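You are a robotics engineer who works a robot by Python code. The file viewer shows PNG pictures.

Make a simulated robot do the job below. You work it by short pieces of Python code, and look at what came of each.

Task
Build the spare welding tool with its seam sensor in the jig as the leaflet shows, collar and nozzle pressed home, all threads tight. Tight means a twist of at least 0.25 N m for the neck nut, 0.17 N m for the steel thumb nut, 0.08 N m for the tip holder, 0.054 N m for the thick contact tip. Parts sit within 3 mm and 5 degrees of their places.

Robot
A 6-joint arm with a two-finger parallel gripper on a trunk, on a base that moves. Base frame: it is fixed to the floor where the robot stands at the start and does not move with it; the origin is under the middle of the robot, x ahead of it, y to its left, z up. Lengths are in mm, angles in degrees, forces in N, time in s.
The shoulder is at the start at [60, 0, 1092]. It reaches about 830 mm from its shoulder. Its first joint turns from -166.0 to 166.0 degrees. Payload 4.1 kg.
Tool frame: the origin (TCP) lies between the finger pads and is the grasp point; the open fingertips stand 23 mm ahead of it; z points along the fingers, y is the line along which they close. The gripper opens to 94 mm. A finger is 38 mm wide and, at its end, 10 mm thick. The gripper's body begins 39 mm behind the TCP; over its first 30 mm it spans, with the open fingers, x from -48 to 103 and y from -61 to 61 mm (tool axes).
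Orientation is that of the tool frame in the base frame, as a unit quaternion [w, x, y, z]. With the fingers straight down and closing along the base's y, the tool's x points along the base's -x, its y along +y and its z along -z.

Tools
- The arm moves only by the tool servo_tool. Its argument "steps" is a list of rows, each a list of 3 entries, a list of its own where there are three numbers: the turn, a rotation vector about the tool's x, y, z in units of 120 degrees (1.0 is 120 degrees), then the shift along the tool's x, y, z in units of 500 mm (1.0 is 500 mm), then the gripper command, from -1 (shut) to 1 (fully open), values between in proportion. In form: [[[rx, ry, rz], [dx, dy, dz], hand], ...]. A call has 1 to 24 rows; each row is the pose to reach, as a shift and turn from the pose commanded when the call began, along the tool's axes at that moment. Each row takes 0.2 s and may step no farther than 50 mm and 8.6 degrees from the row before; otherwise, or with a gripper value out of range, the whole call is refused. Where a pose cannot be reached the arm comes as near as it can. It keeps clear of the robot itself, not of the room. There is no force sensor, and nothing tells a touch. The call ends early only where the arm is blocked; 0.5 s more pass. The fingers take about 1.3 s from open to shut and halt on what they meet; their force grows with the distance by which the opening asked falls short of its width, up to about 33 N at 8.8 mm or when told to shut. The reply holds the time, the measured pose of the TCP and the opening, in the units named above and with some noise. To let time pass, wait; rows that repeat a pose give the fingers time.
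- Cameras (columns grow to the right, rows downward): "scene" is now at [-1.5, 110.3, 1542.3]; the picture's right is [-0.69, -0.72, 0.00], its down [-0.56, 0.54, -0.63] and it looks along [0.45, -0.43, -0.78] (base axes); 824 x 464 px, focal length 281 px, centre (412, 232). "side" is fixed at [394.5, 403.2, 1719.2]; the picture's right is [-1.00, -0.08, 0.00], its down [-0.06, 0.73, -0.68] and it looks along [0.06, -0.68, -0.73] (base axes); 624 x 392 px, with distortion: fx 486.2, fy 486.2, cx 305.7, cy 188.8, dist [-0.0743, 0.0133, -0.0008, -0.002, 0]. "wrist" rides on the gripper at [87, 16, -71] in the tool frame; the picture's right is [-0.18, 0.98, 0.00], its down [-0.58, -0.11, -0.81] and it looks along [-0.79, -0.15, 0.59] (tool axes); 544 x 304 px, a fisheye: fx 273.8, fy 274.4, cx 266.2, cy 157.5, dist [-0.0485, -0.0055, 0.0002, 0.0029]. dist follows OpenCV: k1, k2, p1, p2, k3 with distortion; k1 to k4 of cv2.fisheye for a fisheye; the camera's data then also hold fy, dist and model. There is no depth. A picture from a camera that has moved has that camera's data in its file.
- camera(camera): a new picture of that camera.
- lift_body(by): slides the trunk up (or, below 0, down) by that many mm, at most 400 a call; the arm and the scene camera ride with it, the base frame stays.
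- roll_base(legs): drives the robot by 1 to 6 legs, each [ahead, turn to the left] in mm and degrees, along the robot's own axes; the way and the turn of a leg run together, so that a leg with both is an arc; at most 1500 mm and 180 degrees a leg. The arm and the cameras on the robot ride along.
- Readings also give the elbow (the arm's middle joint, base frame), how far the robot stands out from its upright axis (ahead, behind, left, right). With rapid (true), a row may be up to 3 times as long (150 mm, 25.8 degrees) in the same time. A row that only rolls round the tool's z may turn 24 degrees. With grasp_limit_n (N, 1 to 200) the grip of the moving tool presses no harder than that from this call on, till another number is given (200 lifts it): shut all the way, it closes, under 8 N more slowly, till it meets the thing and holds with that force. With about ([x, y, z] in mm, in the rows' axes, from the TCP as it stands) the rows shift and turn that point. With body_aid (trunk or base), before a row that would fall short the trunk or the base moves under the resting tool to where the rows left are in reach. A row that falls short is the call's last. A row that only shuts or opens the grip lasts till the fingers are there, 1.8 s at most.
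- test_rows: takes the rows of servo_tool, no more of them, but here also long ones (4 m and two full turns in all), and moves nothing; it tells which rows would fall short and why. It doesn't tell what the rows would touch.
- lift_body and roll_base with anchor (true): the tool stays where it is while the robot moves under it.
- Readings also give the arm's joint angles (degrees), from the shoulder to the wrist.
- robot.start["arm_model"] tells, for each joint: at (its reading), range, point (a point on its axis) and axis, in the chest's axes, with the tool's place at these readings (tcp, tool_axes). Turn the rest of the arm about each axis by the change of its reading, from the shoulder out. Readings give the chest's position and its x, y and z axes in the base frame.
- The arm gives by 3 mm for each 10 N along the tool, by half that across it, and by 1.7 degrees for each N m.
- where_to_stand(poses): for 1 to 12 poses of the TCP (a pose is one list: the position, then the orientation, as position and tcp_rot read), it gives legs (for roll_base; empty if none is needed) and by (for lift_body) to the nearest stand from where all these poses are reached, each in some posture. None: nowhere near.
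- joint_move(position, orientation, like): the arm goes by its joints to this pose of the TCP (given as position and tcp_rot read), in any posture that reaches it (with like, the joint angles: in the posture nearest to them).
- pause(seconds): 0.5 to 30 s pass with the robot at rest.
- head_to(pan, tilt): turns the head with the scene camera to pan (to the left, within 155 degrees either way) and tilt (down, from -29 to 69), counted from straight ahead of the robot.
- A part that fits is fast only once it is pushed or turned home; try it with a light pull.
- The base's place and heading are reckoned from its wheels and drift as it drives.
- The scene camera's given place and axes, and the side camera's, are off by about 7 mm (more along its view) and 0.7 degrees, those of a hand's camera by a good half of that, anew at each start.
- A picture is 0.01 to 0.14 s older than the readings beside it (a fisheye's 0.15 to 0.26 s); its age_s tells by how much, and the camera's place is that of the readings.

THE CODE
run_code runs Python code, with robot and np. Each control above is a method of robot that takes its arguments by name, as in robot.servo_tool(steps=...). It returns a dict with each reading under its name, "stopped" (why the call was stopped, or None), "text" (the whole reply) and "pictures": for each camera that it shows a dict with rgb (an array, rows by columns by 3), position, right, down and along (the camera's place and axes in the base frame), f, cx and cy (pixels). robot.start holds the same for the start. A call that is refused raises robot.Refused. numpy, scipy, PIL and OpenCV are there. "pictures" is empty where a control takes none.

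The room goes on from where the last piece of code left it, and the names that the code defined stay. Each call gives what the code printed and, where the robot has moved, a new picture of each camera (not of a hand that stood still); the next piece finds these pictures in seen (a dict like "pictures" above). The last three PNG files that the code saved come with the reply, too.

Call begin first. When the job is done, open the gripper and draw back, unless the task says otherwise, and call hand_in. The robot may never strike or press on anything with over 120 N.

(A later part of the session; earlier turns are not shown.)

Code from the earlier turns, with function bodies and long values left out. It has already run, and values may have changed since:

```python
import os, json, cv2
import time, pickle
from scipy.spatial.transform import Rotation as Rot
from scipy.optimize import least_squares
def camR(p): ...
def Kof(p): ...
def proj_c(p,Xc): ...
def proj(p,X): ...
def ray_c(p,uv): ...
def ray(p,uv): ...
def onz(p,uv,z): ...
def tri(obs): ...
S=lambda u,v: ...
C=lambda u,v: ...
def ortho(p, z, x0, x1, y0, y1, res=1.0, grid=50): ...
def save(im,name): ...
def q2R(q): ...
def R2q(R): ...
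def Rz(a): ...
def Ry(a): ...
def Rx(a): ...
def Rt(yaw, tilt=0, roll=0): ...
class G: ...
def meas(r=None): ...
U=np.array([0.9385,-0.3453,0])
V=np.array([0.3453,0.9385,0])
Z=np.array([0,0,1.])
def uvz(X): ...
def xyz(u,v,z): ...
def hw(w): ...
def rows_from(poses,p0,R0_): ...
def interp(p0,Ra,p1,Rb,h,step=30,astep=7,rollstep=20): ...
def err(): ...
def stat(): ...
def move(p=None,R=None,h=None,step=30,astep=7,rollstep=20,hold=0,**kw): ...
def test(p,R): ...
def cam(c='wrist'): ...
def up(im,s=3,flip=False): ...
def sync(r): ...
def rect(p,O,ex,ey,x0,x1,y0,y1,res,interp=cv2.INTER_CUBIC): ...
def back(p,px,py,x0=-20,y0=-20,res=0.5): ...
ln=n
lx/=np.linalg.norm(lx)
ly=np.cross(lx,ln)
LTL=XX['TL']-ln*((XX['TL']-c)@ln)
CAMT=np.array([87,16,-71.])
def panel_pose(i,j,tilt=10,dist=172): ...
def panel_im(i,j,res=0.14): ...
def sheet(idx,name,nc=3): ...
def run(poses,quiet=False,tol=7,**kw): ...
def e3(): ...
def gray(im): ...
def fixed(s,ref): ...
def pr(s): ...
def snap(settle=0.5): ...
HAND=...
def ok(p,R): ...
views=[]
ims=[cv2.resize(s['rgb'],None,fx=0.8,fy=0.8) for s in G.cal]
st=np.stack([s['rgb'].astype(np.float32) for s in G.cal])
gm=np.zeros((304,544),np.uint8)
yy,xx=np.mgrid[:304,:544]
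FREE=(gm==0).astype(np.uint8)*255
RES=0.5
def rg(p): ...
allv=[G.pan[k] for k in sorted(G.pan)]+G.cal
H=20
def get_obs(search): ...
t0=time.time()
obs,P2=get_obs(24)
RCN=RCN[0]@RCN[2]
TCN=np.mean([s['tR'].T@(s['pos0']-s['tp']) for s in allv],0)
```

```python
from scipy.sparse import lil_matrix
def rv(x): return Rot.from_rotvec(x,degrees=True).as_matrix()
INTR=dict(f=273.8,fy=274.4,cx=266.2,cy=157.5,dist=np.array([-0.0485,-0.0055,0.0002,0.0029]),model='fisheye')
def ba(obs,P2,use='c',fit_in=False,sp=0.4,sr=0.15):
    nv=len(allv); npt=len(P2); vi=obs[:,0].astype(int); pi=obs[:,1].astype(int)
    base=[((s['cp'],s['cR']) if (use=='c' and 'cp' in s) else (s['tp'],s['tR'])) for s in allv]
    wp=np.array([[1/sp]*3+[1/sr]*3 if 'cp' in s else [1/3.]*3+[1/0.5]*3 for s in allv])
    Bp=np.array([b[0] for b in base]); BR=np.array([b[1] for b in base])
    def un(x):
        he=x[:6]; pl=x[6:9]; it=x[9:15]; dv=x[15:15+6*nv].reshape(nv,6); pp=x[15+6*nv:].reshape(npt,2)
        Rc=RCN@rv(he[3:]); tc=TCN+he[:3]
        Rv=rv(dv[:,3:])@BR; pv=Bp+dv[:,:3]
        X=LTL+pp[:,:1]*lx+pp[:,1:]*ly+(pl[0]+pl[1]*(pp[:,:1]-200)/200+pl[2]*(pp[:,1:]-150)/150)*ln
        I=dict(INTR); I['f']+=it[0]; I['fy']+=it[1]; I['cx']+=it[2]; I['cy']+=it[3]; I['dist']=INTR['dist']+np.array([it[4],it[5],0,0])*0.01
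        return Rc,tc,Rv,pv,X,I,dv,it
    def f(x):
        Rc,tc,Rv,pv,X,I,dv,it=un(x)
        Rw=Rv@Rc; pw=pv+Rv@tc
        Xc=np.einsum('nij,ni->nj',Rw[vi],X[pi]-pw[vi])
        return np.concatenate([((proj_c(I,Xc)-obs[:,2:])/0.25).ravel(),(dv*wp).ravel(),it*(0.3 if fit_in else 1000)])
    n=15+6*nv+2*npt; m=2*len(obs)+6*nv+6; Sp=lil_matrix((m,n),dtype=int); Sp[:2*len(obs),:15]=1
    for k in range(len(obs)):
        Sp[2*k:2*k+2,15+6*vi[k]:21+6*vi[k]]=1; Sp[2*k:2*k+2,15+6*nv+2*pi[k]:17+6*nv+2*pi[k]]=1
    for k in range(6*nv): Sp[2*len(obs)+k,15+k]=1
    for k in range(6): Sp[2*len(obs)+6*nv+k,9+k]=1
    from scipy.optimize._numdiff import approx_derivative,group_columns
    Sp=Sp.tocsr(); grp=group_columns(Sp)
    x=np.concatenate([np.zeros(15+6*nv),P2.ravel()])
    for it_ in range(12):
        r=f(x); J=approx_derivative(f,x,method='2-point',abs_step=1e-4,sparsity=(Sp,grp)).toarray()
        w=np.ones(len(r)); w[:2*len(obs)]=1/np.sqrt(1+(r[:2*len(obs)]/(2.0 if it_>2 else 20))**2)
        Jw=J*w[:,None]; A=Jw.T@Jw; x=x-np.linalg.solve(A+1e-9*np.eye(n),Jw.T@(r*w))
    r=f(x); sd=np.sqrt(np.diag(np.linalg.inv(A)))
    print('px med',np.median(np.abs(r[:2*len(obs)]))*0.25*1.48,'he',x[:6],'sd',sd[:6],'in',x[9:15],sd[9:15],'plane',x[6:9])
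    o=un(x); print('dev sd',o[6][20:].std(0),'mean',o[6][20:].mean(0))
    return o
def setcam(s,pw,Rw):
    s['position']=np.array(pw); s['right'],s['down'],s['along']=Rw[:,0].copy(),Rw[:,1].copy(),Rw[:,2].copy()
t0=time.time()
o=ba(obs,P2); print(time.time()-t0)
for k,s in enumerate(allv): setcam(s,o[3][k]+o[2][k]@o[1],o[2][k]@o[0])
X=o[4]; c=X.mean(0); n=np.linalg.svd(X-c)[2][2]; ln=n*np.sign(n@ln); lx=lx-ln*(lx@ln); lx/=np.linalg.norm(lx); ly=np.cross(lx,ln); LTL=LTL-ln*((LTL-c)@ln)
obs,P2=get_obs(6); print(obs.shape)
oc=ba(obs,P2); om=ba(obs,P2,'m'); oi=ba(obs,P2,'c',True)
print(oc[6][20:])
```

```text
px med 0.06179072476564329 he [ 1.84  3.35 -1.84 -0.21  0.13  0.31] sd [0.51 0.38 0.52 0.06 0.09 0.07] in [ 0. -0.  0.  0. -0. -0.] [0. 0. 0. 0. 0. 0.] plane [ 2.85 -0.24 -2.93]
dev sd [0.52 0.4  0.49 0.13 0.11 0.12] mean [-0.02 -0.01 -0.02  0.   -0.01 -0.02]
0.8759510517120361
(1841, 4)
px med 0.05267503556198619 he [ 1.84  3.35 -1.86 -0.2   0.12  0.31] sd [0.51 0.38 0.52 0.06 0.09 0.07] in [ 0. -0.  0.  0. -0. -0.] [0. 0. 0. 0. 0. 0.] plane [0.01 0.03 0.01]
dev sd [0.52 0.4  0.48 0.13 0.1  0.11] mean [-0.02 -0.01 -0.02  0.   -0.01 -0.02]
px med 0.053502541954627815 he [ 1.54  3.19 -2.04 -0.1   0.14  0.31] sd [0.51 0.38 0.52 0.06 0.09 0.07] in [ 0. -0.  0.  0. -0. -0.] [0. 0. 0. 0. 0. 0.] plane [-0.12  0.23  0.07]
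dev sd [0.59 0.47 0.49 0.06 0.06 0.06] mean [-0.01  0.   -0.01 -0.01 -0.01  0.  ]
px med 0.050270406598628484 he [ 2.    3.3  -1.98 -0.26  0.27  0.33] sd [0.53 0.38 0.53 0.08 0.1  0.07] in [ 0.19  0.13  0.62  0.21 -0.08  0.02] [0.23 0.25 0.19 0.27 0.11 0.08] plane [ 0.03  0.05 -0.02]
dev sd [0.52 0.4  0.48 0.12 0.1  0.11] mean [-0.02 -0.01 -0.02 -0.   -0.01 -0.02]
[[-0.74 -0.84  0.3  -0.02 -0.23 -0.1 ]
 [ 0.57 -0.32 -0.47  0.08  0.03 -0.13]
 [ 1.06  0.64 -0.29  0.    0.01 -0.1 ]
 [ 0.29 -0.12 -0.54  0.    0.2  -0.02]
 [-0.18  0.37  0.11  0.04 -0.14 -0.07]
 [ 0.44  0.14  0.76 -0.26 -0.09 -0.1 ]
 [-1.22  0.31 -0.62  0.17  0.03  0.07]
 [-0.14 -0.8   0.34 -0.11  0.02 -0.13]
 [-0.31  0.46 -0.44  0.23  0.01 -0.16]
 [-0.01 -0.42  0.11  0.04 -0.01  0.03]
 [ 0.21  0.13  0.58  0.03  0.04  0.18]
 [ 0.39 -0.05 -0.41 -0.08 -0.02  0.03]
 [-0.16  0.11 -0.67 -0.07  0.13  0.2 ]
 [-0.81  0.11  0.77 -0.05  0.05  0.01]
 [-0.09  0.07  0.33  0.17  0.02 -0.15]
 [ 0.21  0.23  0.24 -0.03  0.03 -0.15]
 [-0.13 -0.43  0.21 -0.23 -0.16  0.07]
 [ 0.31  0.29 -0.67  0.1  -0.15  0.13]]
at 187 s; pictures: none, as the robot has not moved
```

```python
o=om
for k,s in enumerate(allv): setcam(s,o[3][k]+o[2][k]@o[1],o[2][k]@o[0])
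X=o[4]; c=X.mean(0); n=np.linalg.svd(X-c)[2][2]; ln=n*np.sign(n@ln); lx=lx-ln*(lx@ln); lx/=np.linalg.norm(lx); ly=np.cross(lx,ln); LTL=LTL-ln*((LTL-c)@ln)
RC=o[0].copy(); TC=(om[1]+oc[1])/2; print(TC)
# mosaic
acc=0; wsum=0
for s in allv:
    g=gray(rect(s,LTL,lx,ly,-10,440,-10,320,RES)); q=dict(s); q['rgb']=FREE; m=rect(q,LTL,lx,ly,-10,440,-10,320,RES,cv2.INTER_NEAREST)
    xs=np.arange(-10,440,RES); ys=np.arange(-10,320,RES); Xg,Yg=np.meshgrid(xs,ys); W=LTL+Xg[...,None]*lx+Yg[...,None]*ly
    d=np.linalg.norm(W-s['position'],axis=2); cs=((s['position']-W)@ln)/d
    w=np.minimum(cv2.distanceTransform(m,cv2.DIST_L2,3)/20,1)*(cs*(200/d)**2)**2
    bg=cv2.GaussianBlur(cv2.dilate(g,np.ones((61,61))),(0,0),20)+1
    acc=acc+w*g/bg*220; wsum=wsum+w
MOS=(acc/(wsum+1e-6)).astype(np.float32); save(np.clip(MOS,0,255).astype(np.uint8),'a.png')
MOSB=cv2.GaussianBlur(MOS,(0,0),1.6)
mk=np.zeros(MOS.shape,np.uint8); mk[50:600,50:850]=255
LF=cv2.goodFeaturesToTrack(cv2.GaussianBlur(MOS,(0,0),3),200,0.04,24,mask=mk,blockSize=15).reshape(-1,2).astype(int); print(len(LF))
def subpix(c,a,b):
    gx=(c[a,b+1]-c[a,b-1])/2; gy=(c[a+1,b]-c[a-1,b])/2
    Hs=np.array([[c[a,b+1]+c[a,b-1]-2*c[a,b],(c[a+1,b+1]+c[a-1,b-1]-c[a+1,b-1]-c[a-1,b+1])/4],[0,c[a+1,b]+c[a-1,b]-2*c[a,b]]]); Hs[1,0]=Hs[0,1]
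    return -np.linalg.solve(Hs,[gx,gy])
def locate(s,search=16,mask=None,sp=3.,sr=0.3,verbose=False):
    p0=s['position'].copy(); Rw0=camR(s); x=np.zeros(6)
    for se in (search,4):
        g=cv2.GaussianBlur(gray(rect(s,LTL,lx,ly,-10,440,-10,320,RES)),(0,0),1.4); q=dict(s); q['rgb']=FREE if mask is None else mask
        m=rect(q,LTL,lx,ly,-10,440,-10,320,RES,cv2.INTER_NEAREST); Xs=[]; uv=[]
        for cx_,cy_ in LF:
            T=MOSB[cy_-H:cy_+H+1,cx_-H:cx_+H+1]; y0,x0=max(cy_-H-se,0),max(cx_-H-se,0)
            c=cv2.matchTemplate(g[y0:cy_+H+se+1,x0:cx_+H+se+1],T,cv2.TM_CCOEFF_NORMED); a,b=np.unravel_index(c.argmax(),c.shape)
            if c[a,b]<0.85 or a in(0,c.shape[0]-1) or b in(0,c.shape[1]-1) or m[y0+a:y0+a+2*H+1,x0+b:x0+b+2*H+1].min()==0: continue
            d=subpix(c,a,b)
            if np.abs(d).max()>1: continue
            uv.append(proj(s,LTL+lx*(-10+(x0+b+H+d[0])*RES)+ly*(-10+(y0+a+H+d[1])*RES))[0]); Xs.append(LTL+lx*(-10+cx_*RES)+ly*(-10+cy_*RES))
        if len(Xs)<6: setcam(s,p0,Rw0); return 0,9
        Xs=np.array(Xs); uv=np.array(uv)
        f=lambda x: np.concatenate([((proj_c(s,(Xs-p0-x[:3])@(rv(x[3:])@Rw0))-uv)/0.12).ravel(),x[:3]/sp,x[3:]/sr])
        r=least_squares(f,x,loss='soft_l1'); x=r.x; setcam(s,p0+x[:3],rv(x[3:])@Rw0)
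    s['vR']=camR(s)@RC.T; s['vp']=s['position']-s['vR']@TC
    return len(Xs),np.median(np.abs(r.fun[:-6]))*0.12*1.48
def snap(settle=0.5):
    if settle: G.last=robot.pause(seconds=settle)
    p=cam(); p['tp'],p['tR']=meas(); p['w']=G.last['width']; p['t']=G.last['t']; p['cp']=G.p.copy(); p['cR']=G.R.copy()
    p['pos0']=p['position'].copy(); p['R0']=camR(p); p['j']=G.last['joint angles']
    p['eR']=p['R0']@RCN.T; p['mp']=(p['tp']+p['pos0']-p['eR']@TCN)/2
    p['ep']=(2*p['mp']+p['cp'])/3 if np.linalg.norm(p['mp']-p['cp'])<3 else p['mp']
    setcam(p,p['ep']+p['eR']@TC,p['eR']@RC); return p
move(xyz(700,-240,1080),Rt(-20)); roll=[]
for y in [-20,0,20,40,60,40,20,0,-20,-40,-60,-80,-100,-80,-60,-40,-20]:
    move(R=Rt(y),quiet=True); s=snap(); n,e=locate(s); roll.append(s)
    if n: print(y,n,round(e,3),'vis-cmd',uvz(s['vp']-s['cp']),Rot.from_matrix(s['vR']@s['cR'].T).as_rotvec(degrees=True),'vis-meas',uvz(s['vp']-s['mp']),Rot.from_matrix(s['vR']@s['eR'].T).as_rotvec(degrees=True))
```

```text
[ 88.62  19.2  -73.11]
191
t 187.9 pos [576.1, -466.4, 1078.5] err [ 2.02  0.55 -1.5 ] rot [ 0.45 -0.08 -0.04] w 93.9 j [16.1, 27.8, 0.0, 84.5, 0.5, 68.0, -15.3]
-20 85 0.063 vis-cmd [ 1.58  0.75 -0.91] [ 0.37  0.01 -0.13] vis-meas [0.54 0.04 0.52] [-0.01  0.01  0.07]
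0 98 0.068 vis-cmd [ 1.21  0.99 -0.85] [ 0.15 -0.28 -0.18] vis-meas [-0.07 -0.36  0.35] [-0.01  0.05 -0.04]
20 92 0.066 vis-cmd [ 1.07  0.83 -0.87] [ 0.26 -0.26 -0.21] vis-meas [-0.02 -0.46  0.76] [0.05 0.02 0.15]
40 75 0.066 vis-cmd [ 0.93  0.03 -1.06] [ 0.07 -0.13 -0.14] vis-meas [1.35 1.16 0.33] [ 0.01 -0.1   0.14]
60 66 0.064 vis-cmd [ 1.15 -0.02 -0.27] [ 0.1  -0.11  0.14] vis-meas [ 1.72 -0.2   0.3 ] [-0.03 -0.04  0.12]
40 75 0.061 vis-cmd [-0.01  0.35 -0.27] [ 0.06 -0.16 -0.09] vis-meas [0.91 0.37 0.04] [-0.01 -0.09  0.02]
20 94 0.065 vis-cmd [-0.19 -0.45 -0.28] [ 0.   -0.11 -0.13] vis-meas [ 0.53 -0.51  0.39] [ 0.03  0.03 -0.05]
0 94 0.069 vis-cmd [ 0.85  0.27 -0.31] [-0.07 -0.04 -0.29] vis-meas [0.32 0.09 1.1 ] [-0.01  0.05 -0.07]
-20 85 0.068 vis-cmd [ 0.84  0.25 -0.46] [-0.1  -0.07 -0.11] vis-meas [ 0.09 -0.2   0.5 ] [ 0.07  0.02 -0.13]
-40 90 0.056 vis-cmd [ 0.93  0.11 -0.71] [-0.11 -0.04 -0.06] vis-meas [-0.04 -0.58  0.89] [-0.02  0.   -0.1 ]
-60 84 0.087 vis-cmd [ 0.8   0.14 -0.9 ] [-0.16 -0.05 -0.03] vis-meas [ 0.48 -0.6   0.14] [-0.08  0.07 -0.06]
-80 70 0.084 vis-cmd [ 0.74  0.33 -1.15] [-0.03 -0.23 -0.22] vis-meas [ 0.54 -0.15 -0.35] [-0.07 -0.09  0.05]
-100 62 0.109 vis-cmd [ 0.6   0.15 -1.39] [-0.12 -0.25 -0.15] vis-meas [0.57 0.26 0.18] [-0.09 -0.15 -0.02]
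-80 70 0.082 vis-cmd [ 0.24  0.17 -1.37] [-0.03 -0.21 -0.18] vis-meas [ 1.29  0.07 -0.27] [-0.12 -0.13  0.12]
-60 84 0.093 vis-cmd [ 0.34  0.21 -1.38] [ 0.04 -0.16 -0.22] vis-meas [ 0.15 -0.49  0.52] [-0.03 -0.06  0.05]
-40 90 0.06 vis-cmd [ 0.52  0.24 -1.35] [ 0.08 -0.08 -0.2 ] vis-meas [ 0.53 -0.3   0.29] [ 0.03 -0.02  0.07]
-20 85 0.07 vis-cmd [ 0.48  0.39 -1.31] [ 0.09 -0.04 -0.14] vis-meas [ 1.54 -0.43 -0.36] [0.05 0.17 0.07]
at 207 s; pictures: scene, wrist, side, a.png
```

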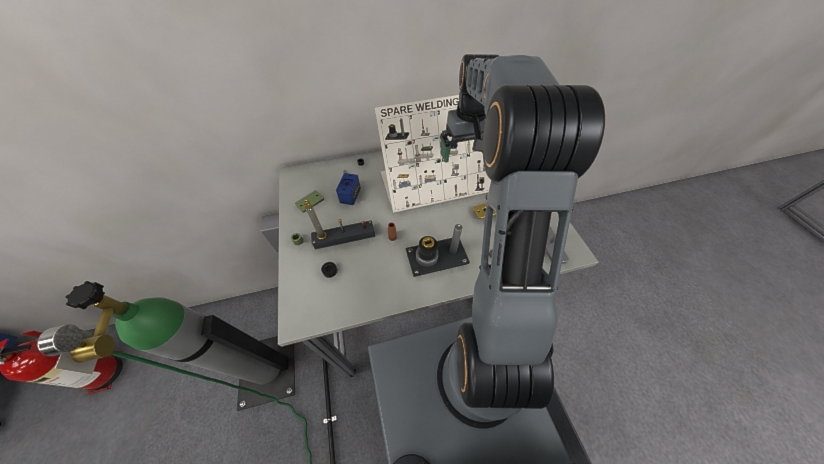

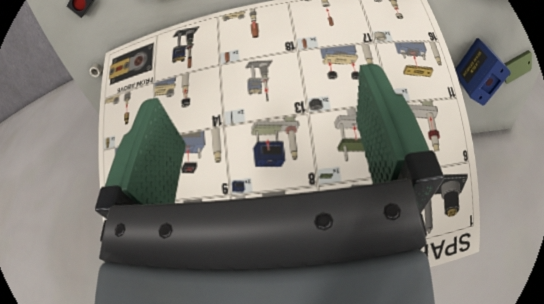

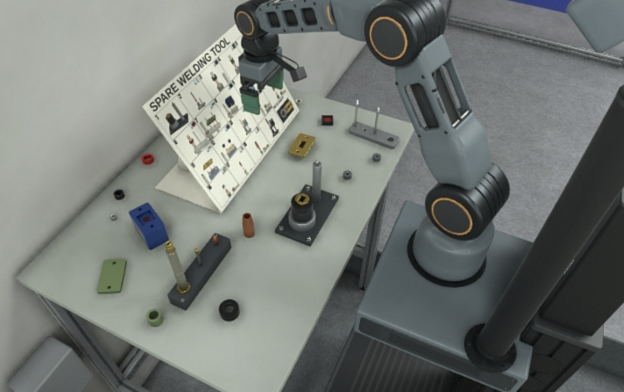

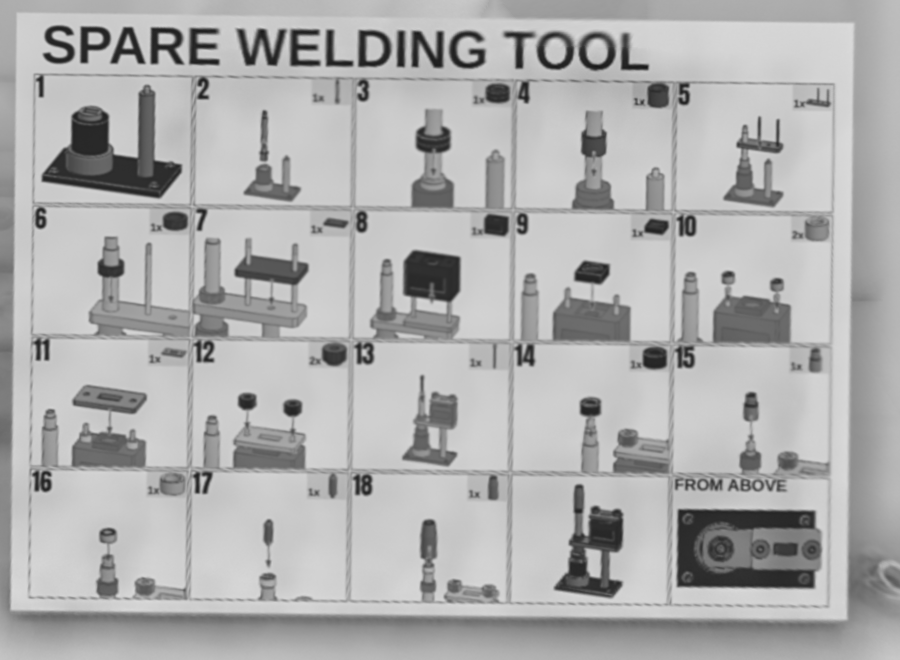

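```python
def Rl(yaw,lean=0,az=-20):
    # fingers lean toward azimuth az by lean
    return Rz(az)@Ry(-lean)@Rz(-az)@Rt(yaw)
move(xyz(680,-100,1130),Rt(-40))
p=xyz(860,60,1110); R=Rl(-105,25,-10); print(test(p,R))
if ok(p,R):
    move(xyz(760,50,1130),Rl(-90,10,-10)); move(p,R); s=snap(); G.b1=s; save(up(s['rgb'],3,True),'w.png')
```

```text
t 208.2 pos [604.8, -327.9, 1130.8] err [1.15 0.75 0.8 ] rot [ 0.04  0.11 -0.39] w 93.9 j [-0.3, 18.5, 0.0, 89.1, -0.1, 72.5, 21.6]
every row is in reach
t 210.2 pos [729.1, -216.9, 1131.0] err [-1.42 -1.4   1.  ] rot [ 0.07 -0.3  -0.4 ] w 93.9 j [-15.5, 32.6, 0.0, 68.5, -1.1, 68.7, 87.1]
t 211.5 pos [827.2, -243.0, 1109.7] err [-0.63 -2.35 -0.3 ] rot [ 0.42 -0.   -0.23] w 93.9 j [-14.1, 47.4, 0.0, 49.6, -2.1, 58.2, 101.0]
at 212 s; pictures: scene, wrist, side, w.png
```

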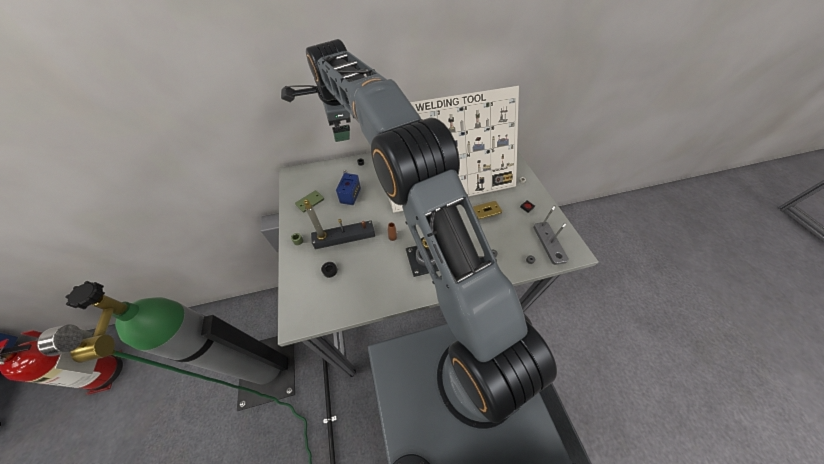

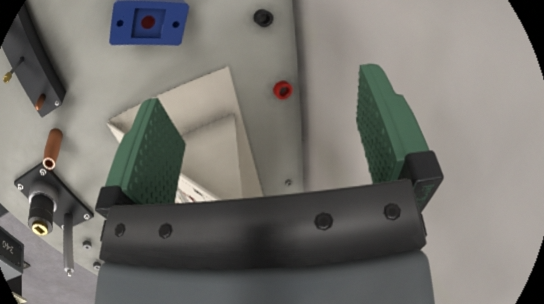

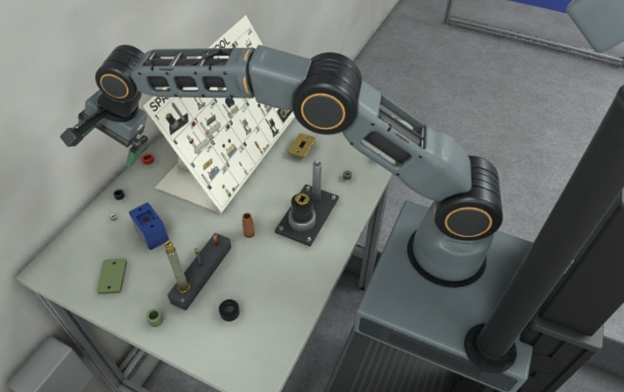

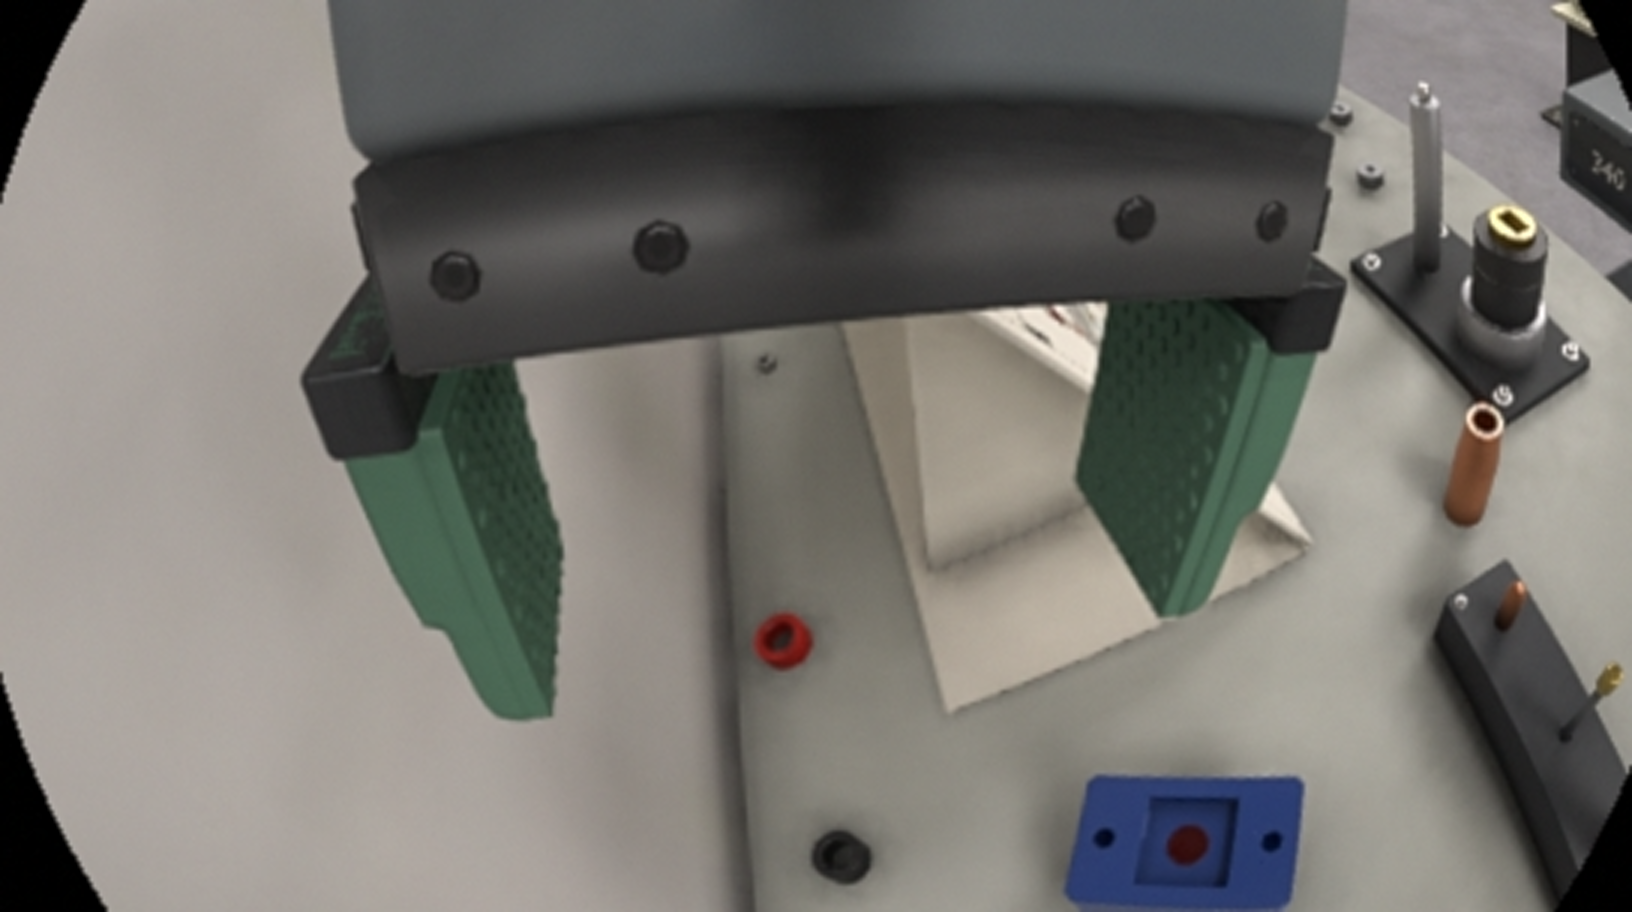

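```python
for n,uv in {'spacer2':(289,183),'red':(283,90),'black':(263,18),'baseBL':(227.5,66.5),'backedge1':(303,190),'backedge2':(293,5)}.items(): print(n,uvz(onz(G.b1,uv,862)))
p=xyz(875,50,1080); R=Rl(-105,25,-10)@Ry(-18); print(test(p,R)); print(R[:,2])
if ok(p,R):
    move(p,R); s=snap(); G.b2=s; save(up(s['rgb'],3,True),'w.png')
```

```text
spacer2 [ 979.72 -360.61  862.  ]
red [ 984.32 -110.25  862.  ]
black [966.5   18.03 862.  ]
baseBL [905.81 -37.97 862.  ]
backedge1 [1015.34 -415.46  862.  ]
backedge2 [1012.62   27.52  862.  ]
every row is in reach
[ 0.32 -0.37 -0.87]
t 213.0 pos [840.6, -255.9, 1079.8] err [ 2.15 -0.69 -0.2 ] rot [ 0.27 -0.27 -0.18] w 93.9 j [-17.9, 56.6, 0.0, 39.1, -23.2, 65.5, 114.2]
at 213 s; pictures: scene, wrist, side, w.png
```

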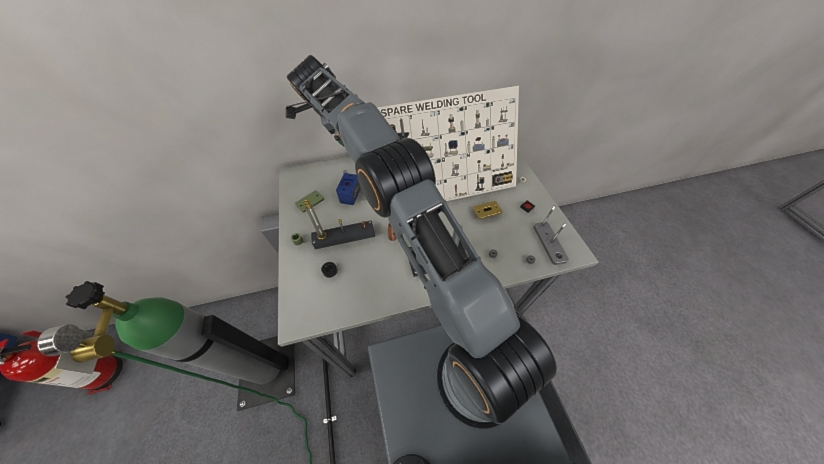

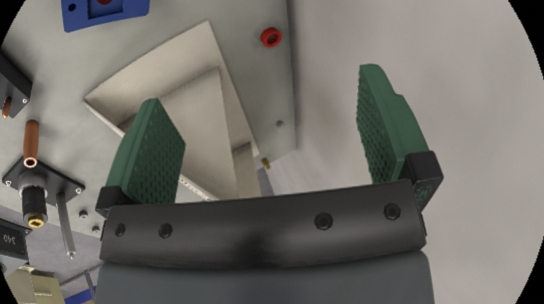

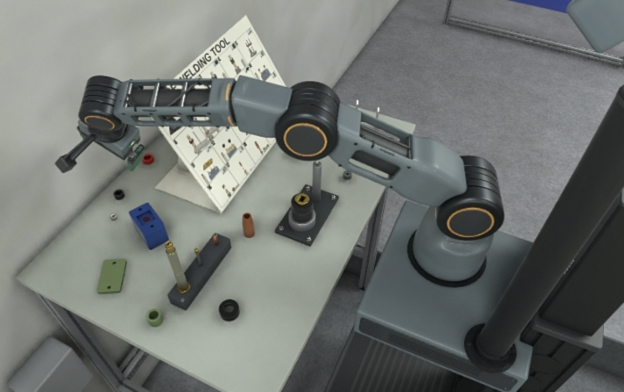

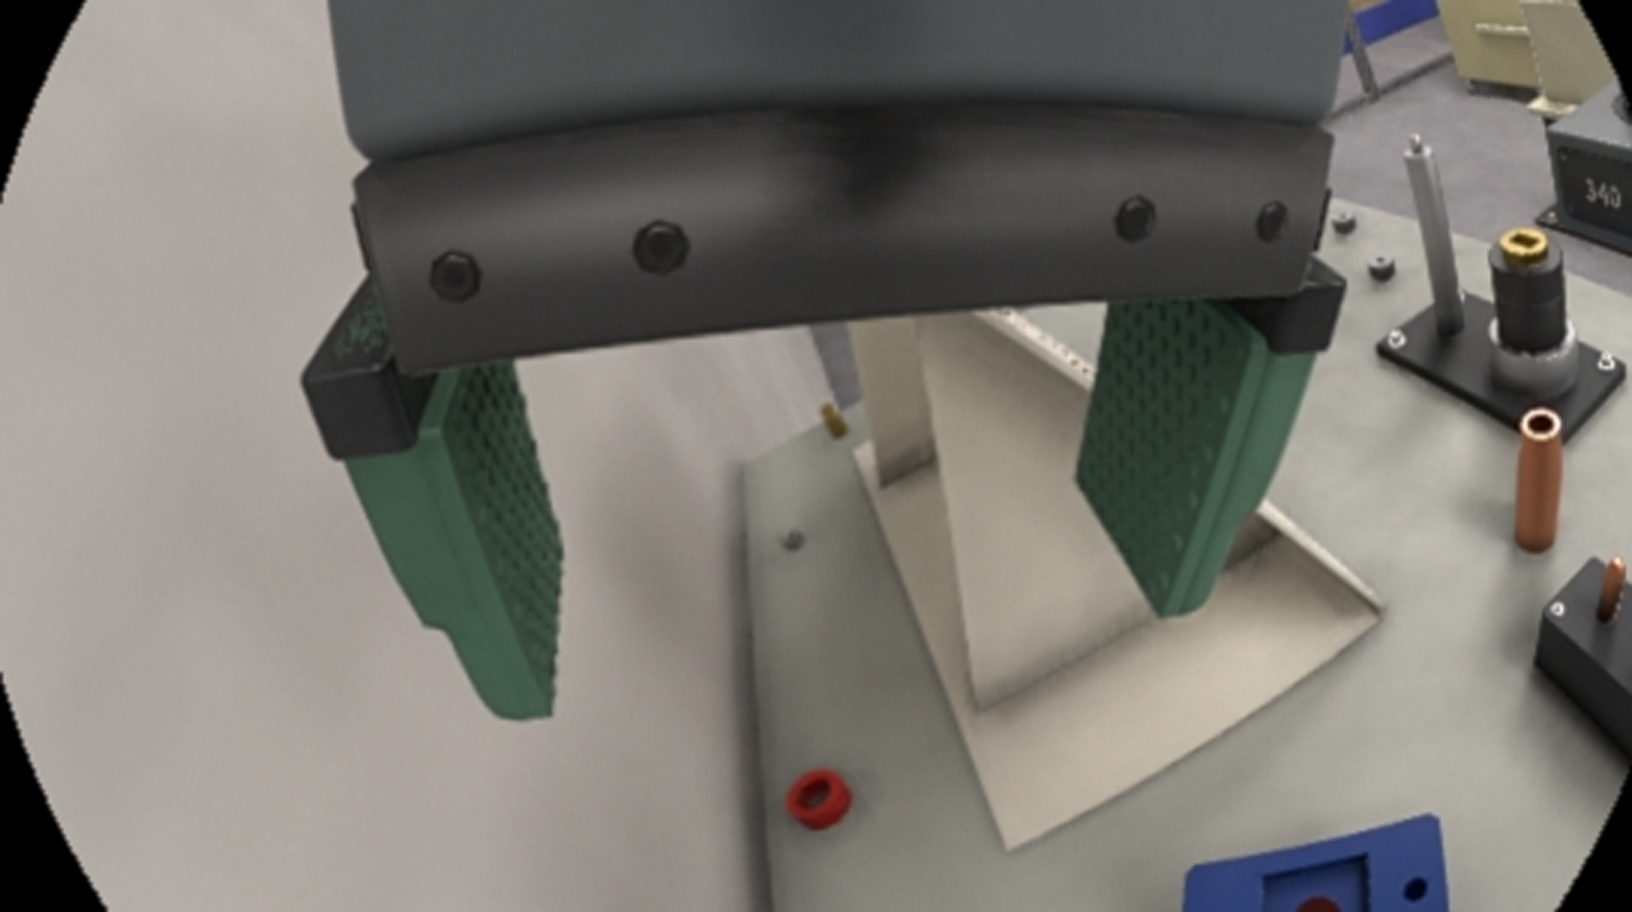

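```python
for n,uv in {'tipholder':(264.5,159),'corner':(296,149),'baseBR':(259,153),'baseBL':(207.5,20)}.items(): print(n,uvz(onz(G.b2,uv,858)))
move(xyz(760,50,1130),Rl(-90,10,-10),quiet=True)
move(xyz(560,-60,1100),Rt(-20),quiet=True)
G.jv=[]
for u,v,z,yaw in [(560,-120,1030,-20),(560,-170,1030,-20),(550,-130,1030,-65),(540,-150,1030,-110),(550,-130,1030,25),(540,-120,1030,70)]:
    move(xyz(u,v,z),Rt(yaw),quiet=True); s=snap(); n,e=locate(s); G.jv.append(s); print(n,e, uvz(s['vp']-s['ep']) if n else '')
def mont(ims,nc):
    h=max(a.shape[0] for a in ims); w=max(a.shape[1] for a in ims)
    ims=[np.pad(a,((0,h-a.shape[0]),(0,w-a.shape[1]),(0,0))) for a in ims]
    while len(ims)%nc: ims.append(ims[0]*0)
    return np.vstack([np.hstack(ims[k:k+nc]) for k in range(0,len(ims),nc)])
save(mont([up(s['rgb'][:210,110:420],3,True) for s in G.jv],2),'w.png')
```

```text
tipholder [ 924.93 -495.27  858.  ]
corner [1018.56 -538.39  858.  ]
baseBR [ 916.2 -446.2  858. ]
baseBL [907.18 -38.72 858.  ]
19 0.08389907307331271 [ 1.42  0.05 -0.66]
23 0.05946626225535851 [ 1.58 -0.47  1.05]
34 0.06107024234508117 [ 0.92 -0.44 -0.16]
66 0.058432811465920054 [ 1.37 -1.06 -1.21]
65 0.05997961616690389 [ 1.22 -0.49  0.67]
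26 0.035673012013504035 [ 1.34 -2.06  0.16]
at 233 s; pictures: scene, wrist, side, w.png
```

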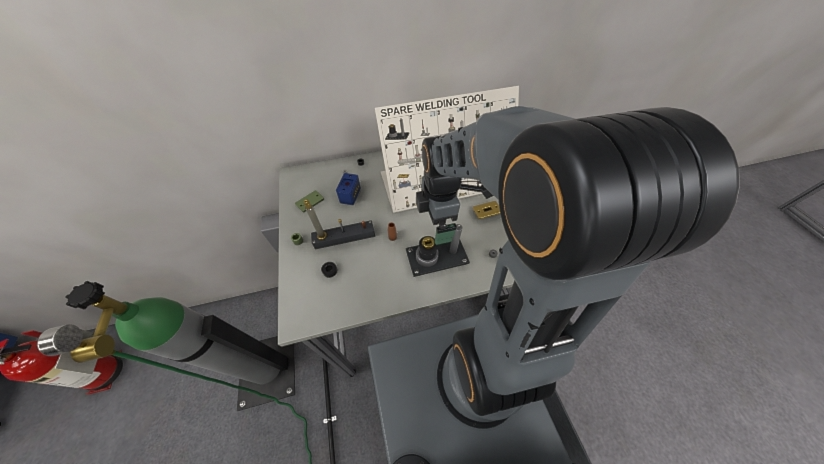

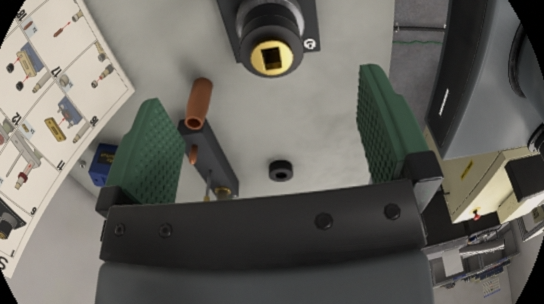

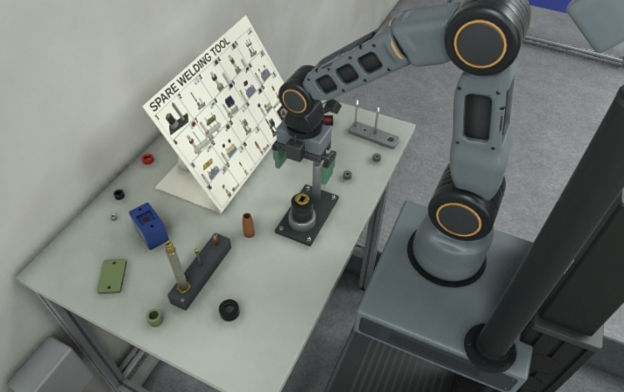

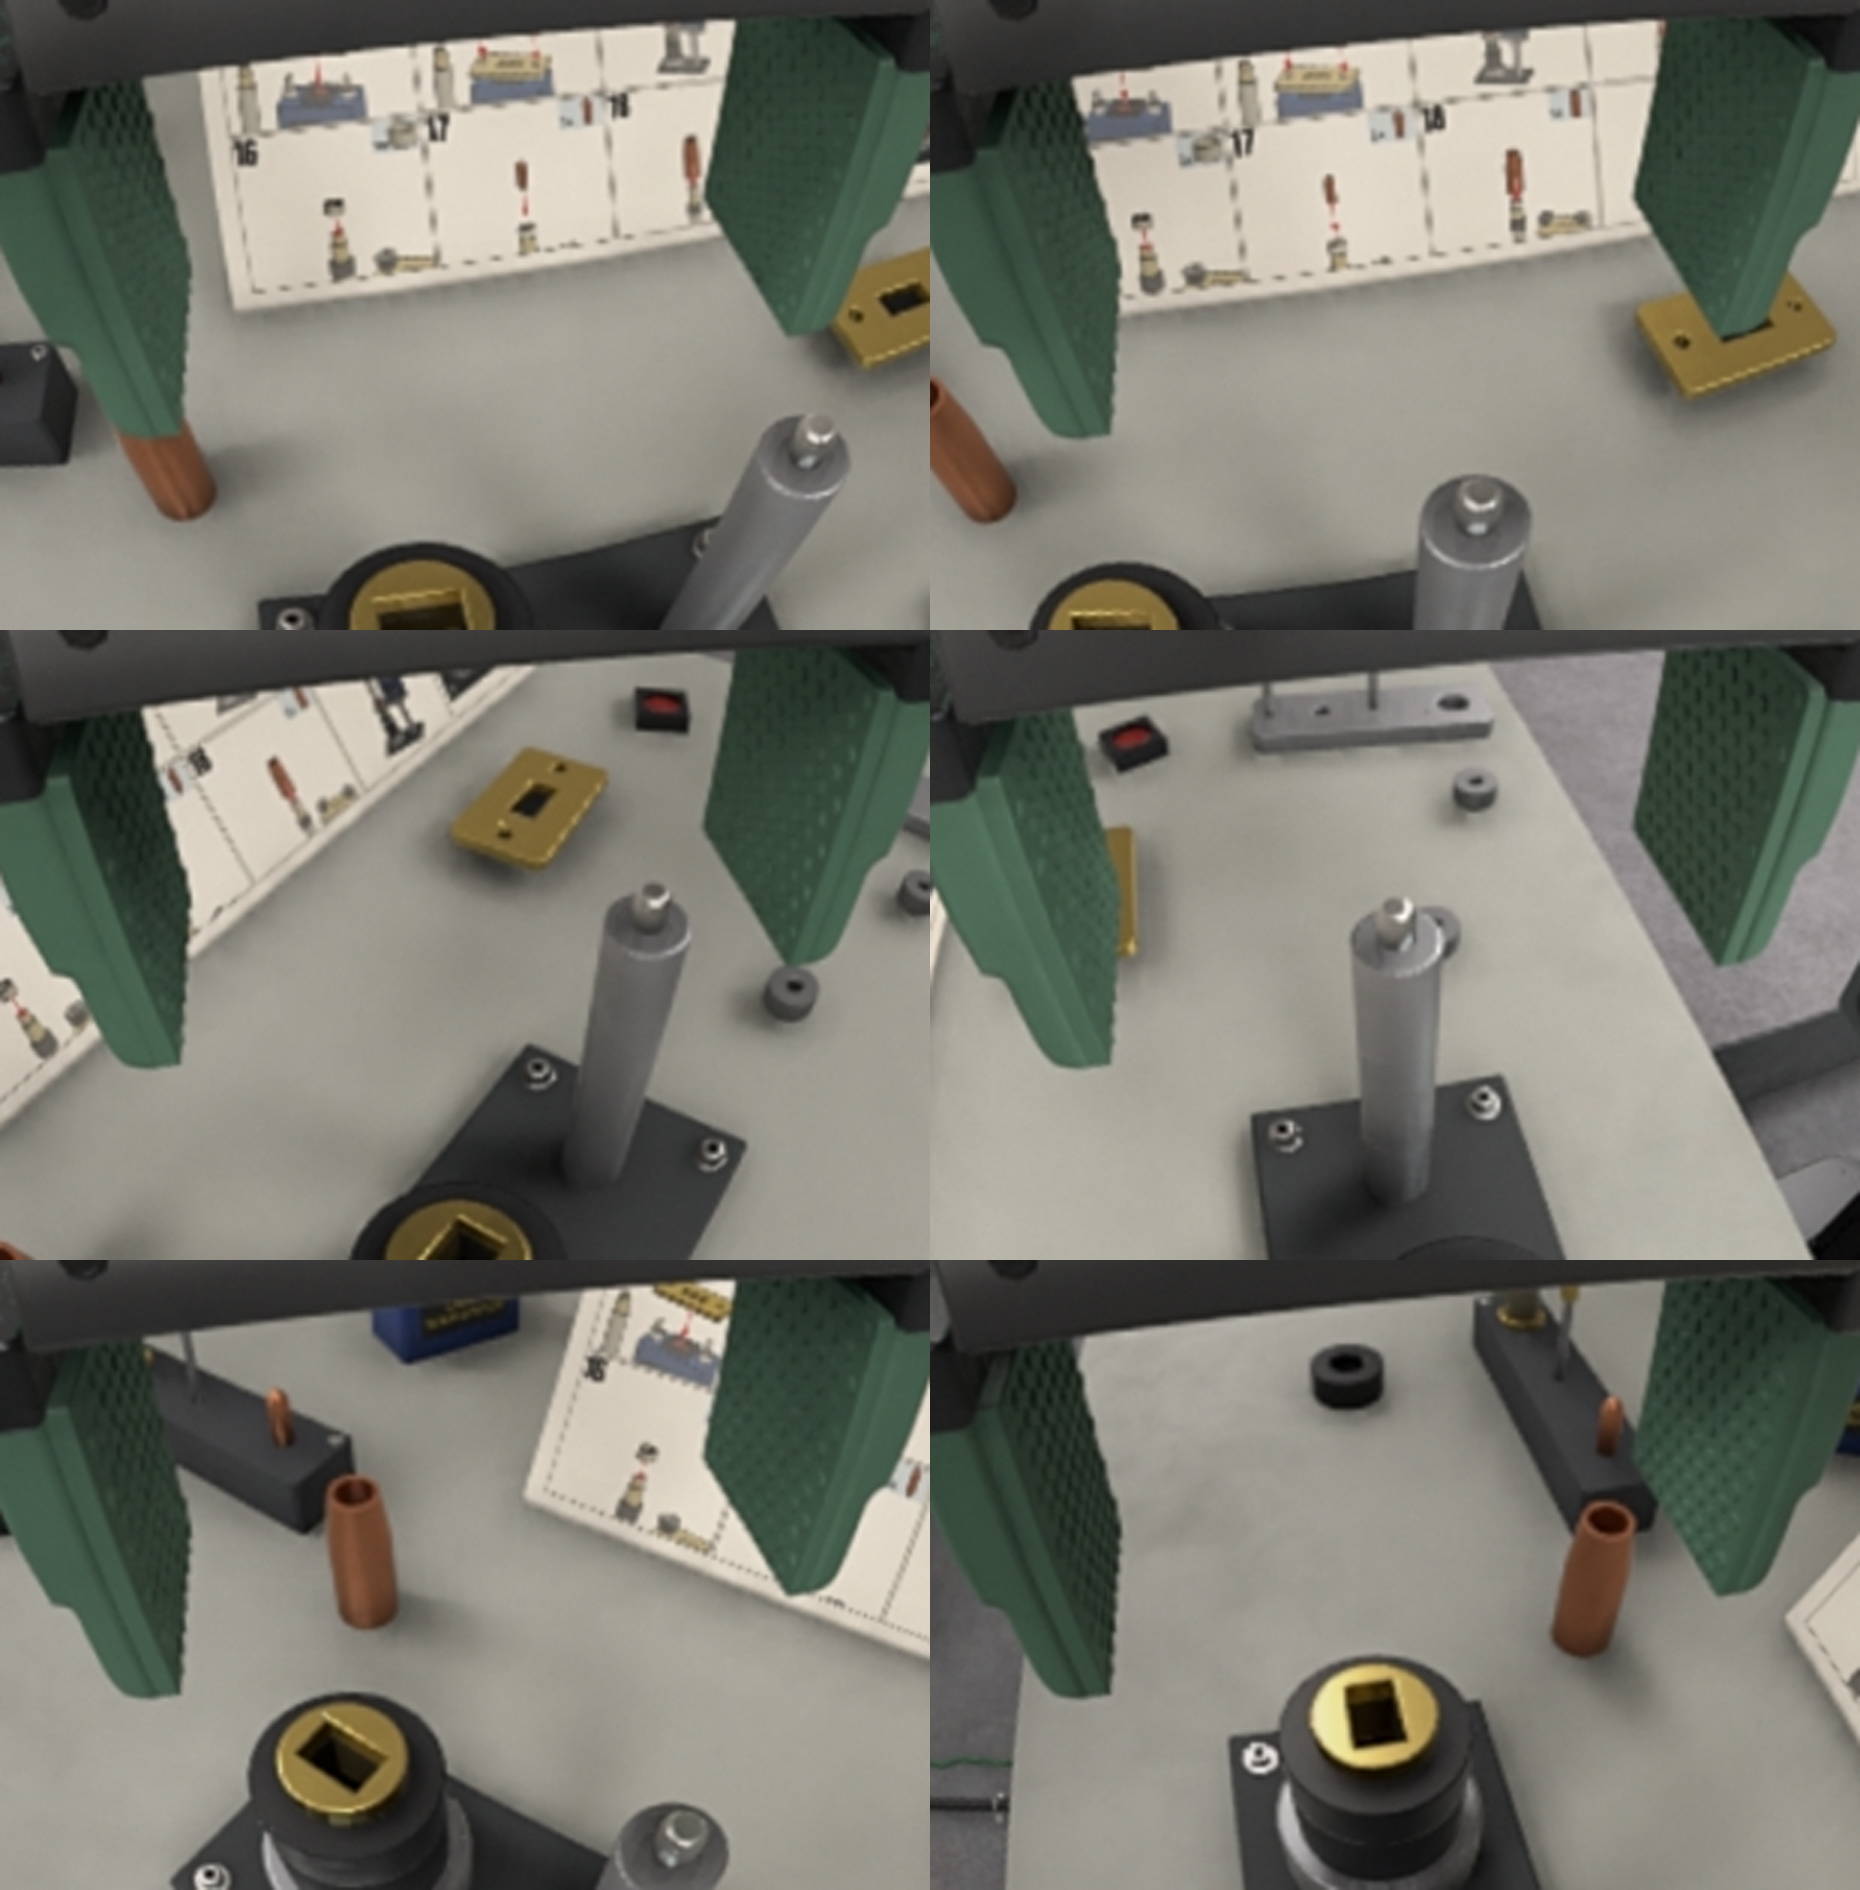

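```python
from scipy.ndimage import map_coordinates
UV=np.stack([U,V,Z],1); UV[:,0]/=np.linalg.norm(U); UV[:,1]/=np.linalg.norm(V); U,V=UV[:,0].copy(),UV[:,1].copy()
YAW0=np.degrees(np.arctan2(U[1],U[0]))
def W(u,v=None,z=None):
    return UV@np.array([u,v,z],float) if v is not None else np.asarray(u,float)@UV.T
def perp(s,c,ax):
    a=s['position']-c; a=a-ax*(a@ax); d=np.linalg.norm(a); a/=d; return a,np.cross(ax,a),d
def circ(s,c,r,a0=0,a1=360,ax=Z,n=None):
    # angle 0 faces the camera
    a,b,d=perp(s,c,ax); n=n or max(6,int((a1-a0)/8)); t=np.radians(np.linspace(a0,a1,n))
    return c+r*(np.cos(t)[:,None]*a+np.sin(t)[:,None]*b)
def sil(s,c0,c1,r0,r1=None,n=14):
    r1=r0 if r1 is None else r1; L=np.linalg.norm(c1-c0); ax=(c1-c0)/L; a,b,d=perp(s,c0,ax); out=[]
    h=(s['position']-c0)@ax; rr=r0+(r1-r0)*h/L; th=np.arccos(np.clip(rr/d,-1,1)); t=np.linspace(0,1,n)[:,None]
    for sg in(-1,1):
        e=np.cos(th)*a+sg*np.sin(th)*b; out.append(c0+(c1-c0)*t+(r0+(r1-r0)*t)*e)
    return out
def seg(a,b,n=12,m=0.12):
    return a+(b-a)*np.linspace(m,1-m,n)[:,None]
def rectc(c,lu,lv,ang,R=None,n=12,m=0.12):
    Rr=Rz(YAW0+ang) if R is None else R; a=Rr[:,0]*lu/2; b=Rr[:,1]*lv/2; P4=[c+a+b,c-a+b,c-a-b,c+a-b]
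    return [seg(P4[i],P4[(i+1)%4],n,m) for i in range(4)]
def edges(s,curves,k,mask=None,thr=4):
    im=s.get('_f')
    if im is None: im=s['_f']=cv2.GaussianBlur(s['rgb'].astype(np.float32),(0,0),0.5)
    out=[]
    for c in curves:
        uv=proj(s,c); t=np.gradient(uv,axis=0); t/=np.linalg.norm(t,axis=1,keepdims=True)+1e-9; nn=np.stack([-t[:,1],t[:,0]],1)
        ds=np.arange(-k-0.75,k+0.76,0.25); prof=0
        for o in(-0.8,0,0.8):
            Q=uv[:,None,:]+ds[None,:,None]*nn[:,None,:]+o*t[:,None,:]
            prof=prof+cv2.remap(im,Q[...,0].astype(np.float32),Q[...,1].astype(np.float32),cv2.INTER_CUBIC)/3
        g=np.linalg.norm(prof[:,4:]-prof[:,:-4],axis=2); dd=ds[2:-2]
        gw=g*np.exp(-0.5*(dd/(k*1.2))**2); i=gw.argmax(1); ii=np.clip(i,1,len(dd)-2); r=np.arange(len(uv))
        for _ in range(3): ii=np.clip(ii+(g[r,ii+1]>g[r,ii])-1*(g[r,ii-1]>g[r,ii]),1,len(dd)-2)
        a,b,c_=g[r,ii-1],g[r,ii],g[r,ii+1]; den=a-2*b+c_
        off=dd[ii]+0.25*np.clip(0.5*(a-c_)/np.where(den<-1e-6,den,-1e9),-1,1)
        w=((b>thr)&(b>=a)&(b>=c_)).astype(float)*np.minimum(b/15,1)
        e=uv+off[:,None]*nn; ins=(e[:,0]>2)&(e[:,0]<s['rgb'].shape[1]-3)&(e[:,1]>2)&(e[:,1]<s['rgb'].shape[0]-3); w*=ins
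        mk=s.get('mask',mask)
        if mk is not None: w*=mk[np.clip(e[:,1].astype(int),0,303),np.clip(e[:,0].astype(int),0,543)]>0
        out.append((e,nn,w))
    return [np.concatenate([o[i] for o in out]) for i in range(3)]
def fit(model,par,free,views,ks=(4,2.5,1.5,1.2),mask=None,prior=None,show=True):
    par=dict(par); free=free.split() if isinstance(free,str) else free; x=np.array([par[k] for k in free],float); x0=x.copy()
    pw=np.array([1/(prior or {}).get(k,20.) for k in free])
    def P_(x): q=dict(par); q.update(zip(free,x)); return q
    for k in ks:
        E=[edges(s,model(s,P_(x)),k,mask) for s in views]
        def f(x):
            q=P_(x); return np.concatenate([np.sum((proj(s,np.concatenate(model(s,q)))-e)*nn,1)*w/0.3 for s,(e,nn,w) in zip(views,E)]+[(x-x0)*pw])
        r=least_squares(f,x,loss='cauchy',f_scale=max(1,k/1.5),diff_step=None,x_scale=1.0); x=r.x
    wv=np.concatenate([e[2] for e in E]); res=r.fun[:len(wv)][wv>0]*0.3/wv[wv>0]
    sd=np.sqrt(np.diag(np.linalg.pinv(r.jac.T@r.jac)))
    if show: print(' '.join('%s=%.2f(%.2f)'%(k,v,e) for k,v,e in zip(free,x,sd)),'| n %d/%d med %.2f px'%(len(res),len(wv),np.median(np.abs(res)) if len(res) else -1))
    return P_(x)
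def over(s,curves,sc=None,pad=14,box=None,size=600,gamma=0.8,col=(0,255,255),flip=True):
    uvs=[proj(s,c) for c in curves]
    if box is None:
        A=np.concatenate(uvs); x0,y0=np.floor(A.min(0)-pad).astype(int); x1,y1=np.ceil(A.max(0)+pad).astype(int)
    else: x0,y0,x1,y1=box
    Hh,Ww=s['rgb'].shape[:2]; x0,y0=min(max(x0,0),Ww-10),min(max(y0,0),Hh-10); x1,y1=max(min(x1,Ww),x0+10),max(min(y1,Hh),y0+10)
    sc=sc or min(14,size/max(x1-x0,y1-y0))
    im=cv2.resize(s['rgb'][y0:y1,x0:x1],None,fx=sc,fy=sc,interpolation=cv2.INTER_CUBIC)
    im=(255*(im/255.)**gamma).astype(np.uint8)
    for uv in uvs:
        for q in (uv-[x0,y0]+0.5)*sc-0.5:
            if abs(q).max()<1e4: cv2.circle(im,(int(round(q[0]*4)),int(round(q[1]*4))),5,col,-1,cv2.LINE_AA,2)
    return np.ascontiguousarray(im[::-1,::-1]) if flip else im
def M3(i,x,y,nc=2): # montage pixel -> wrist pixel
    x-=930*(i%nc); y-=630*(i//nc); return (110+(930-x)/3-0.5,(630-y)/3-0.5)
print(uvz(tri([(G.jv[4],M3(4,342,1757)),(G.jv[5],M3(5,1375,1715)),(G.jv[2],M3(2,460,1252))])[0]))
pin=tri([(G.jv[0],M3(0,819,430)),(G.jv[1],M3(1,1479,492)),(G.jv[2],M3(2,654,895)),(G.jv[3],M3(3,1397,908))]); print(uvz(pin[0]),pin[1])
pt=tri([(G.jv[0],M3(0,804,458)),(G.jv[1],M3(1,1475,520)),(G.jv[2],M3(2,647,928)),(G.jv[3],M3(3,1396,940))]); print(uvz(pt[0]),pt[1])
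```

```text
[ 536.99 -104.92  939.3 ]
[ 538.06 -178.35  984.27] [1.38 1.71 0.61 0.65]
[ 538.16 -178.57  974.26] [1.02 1.24 0.81 0.93]
at 233 s; pictures: none, as the robot has not moved
```

```python
def m_sock(s,q):
    c=W(q['u'],q['v'],q['z']); 
    return [circ(s,c,q['r'],90,270),circ(s,c,q['r'],-70,70)]+rectc(c,q['lu'],q['lv'],q['a'])+[circ(s,W(q['u'],q['v'],q['z2']),q['r2'],60,125),circ(s,W(q['u'],q['v'],q['z2']),q['r2'],235,300),circ(s,W(q['u'],q['v'],q['z2']),q['r2'],125,235)]
q=dict(u=537,v=-105,z=939.3,r=14,lu=11,lv=17,a=0,z2=931,r2=22)
SK=fit(m_sock,q,'u v z r lu lv a z2 r2',G.jv,mask=FREE)
def m_post(s,q):
    c=W(q['u'],q['v'],q['z']); b=W(q['u']+q['du'],q['v']+q['dv'],875)
    return [circ(s,c,q['r'],80,140),circ(s,c,q['r'],220,280),circ(s,c,q['r'],-60,60)]+sil(s,b,c,q['r'],n=30)+sil(s,c+Z*2,c+Z*7,q['rp'],n=5)
PO=fit(m_post,dict(u=538.1,v=-178.5,z=974.3,r=9,rp=3,du=0,dv=0),'u v z r rp du dv',G.jv,mask=FREE)
save(mont([over(s,m_sock(s,SK),size=450) for s in G.jv[2:]]+[over(s,m_post(s,PO),size=450) for s in G.jv[:4]],4),'w.png')
```

```text
u=536.96(0.04) v=-103.16(0.04) z=937.94(0.09) r=15.19(0.04) lu=11.99(0.09) lv=18.00(0.10) a=1.16(0.50) z2=929.54(0.23) r2=24.03(0.09) | n 361/696 med 0.24 px
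u=538.08(0.04) v=-178.58(0.05) z=974.91(0.12) r=9.83(0.02) rp=2.48(0.07) du=0.04(0.11) dv=-0.46(0.17) | n 348/594 med 0.28 px
at 233 s; pictures: w.png
```

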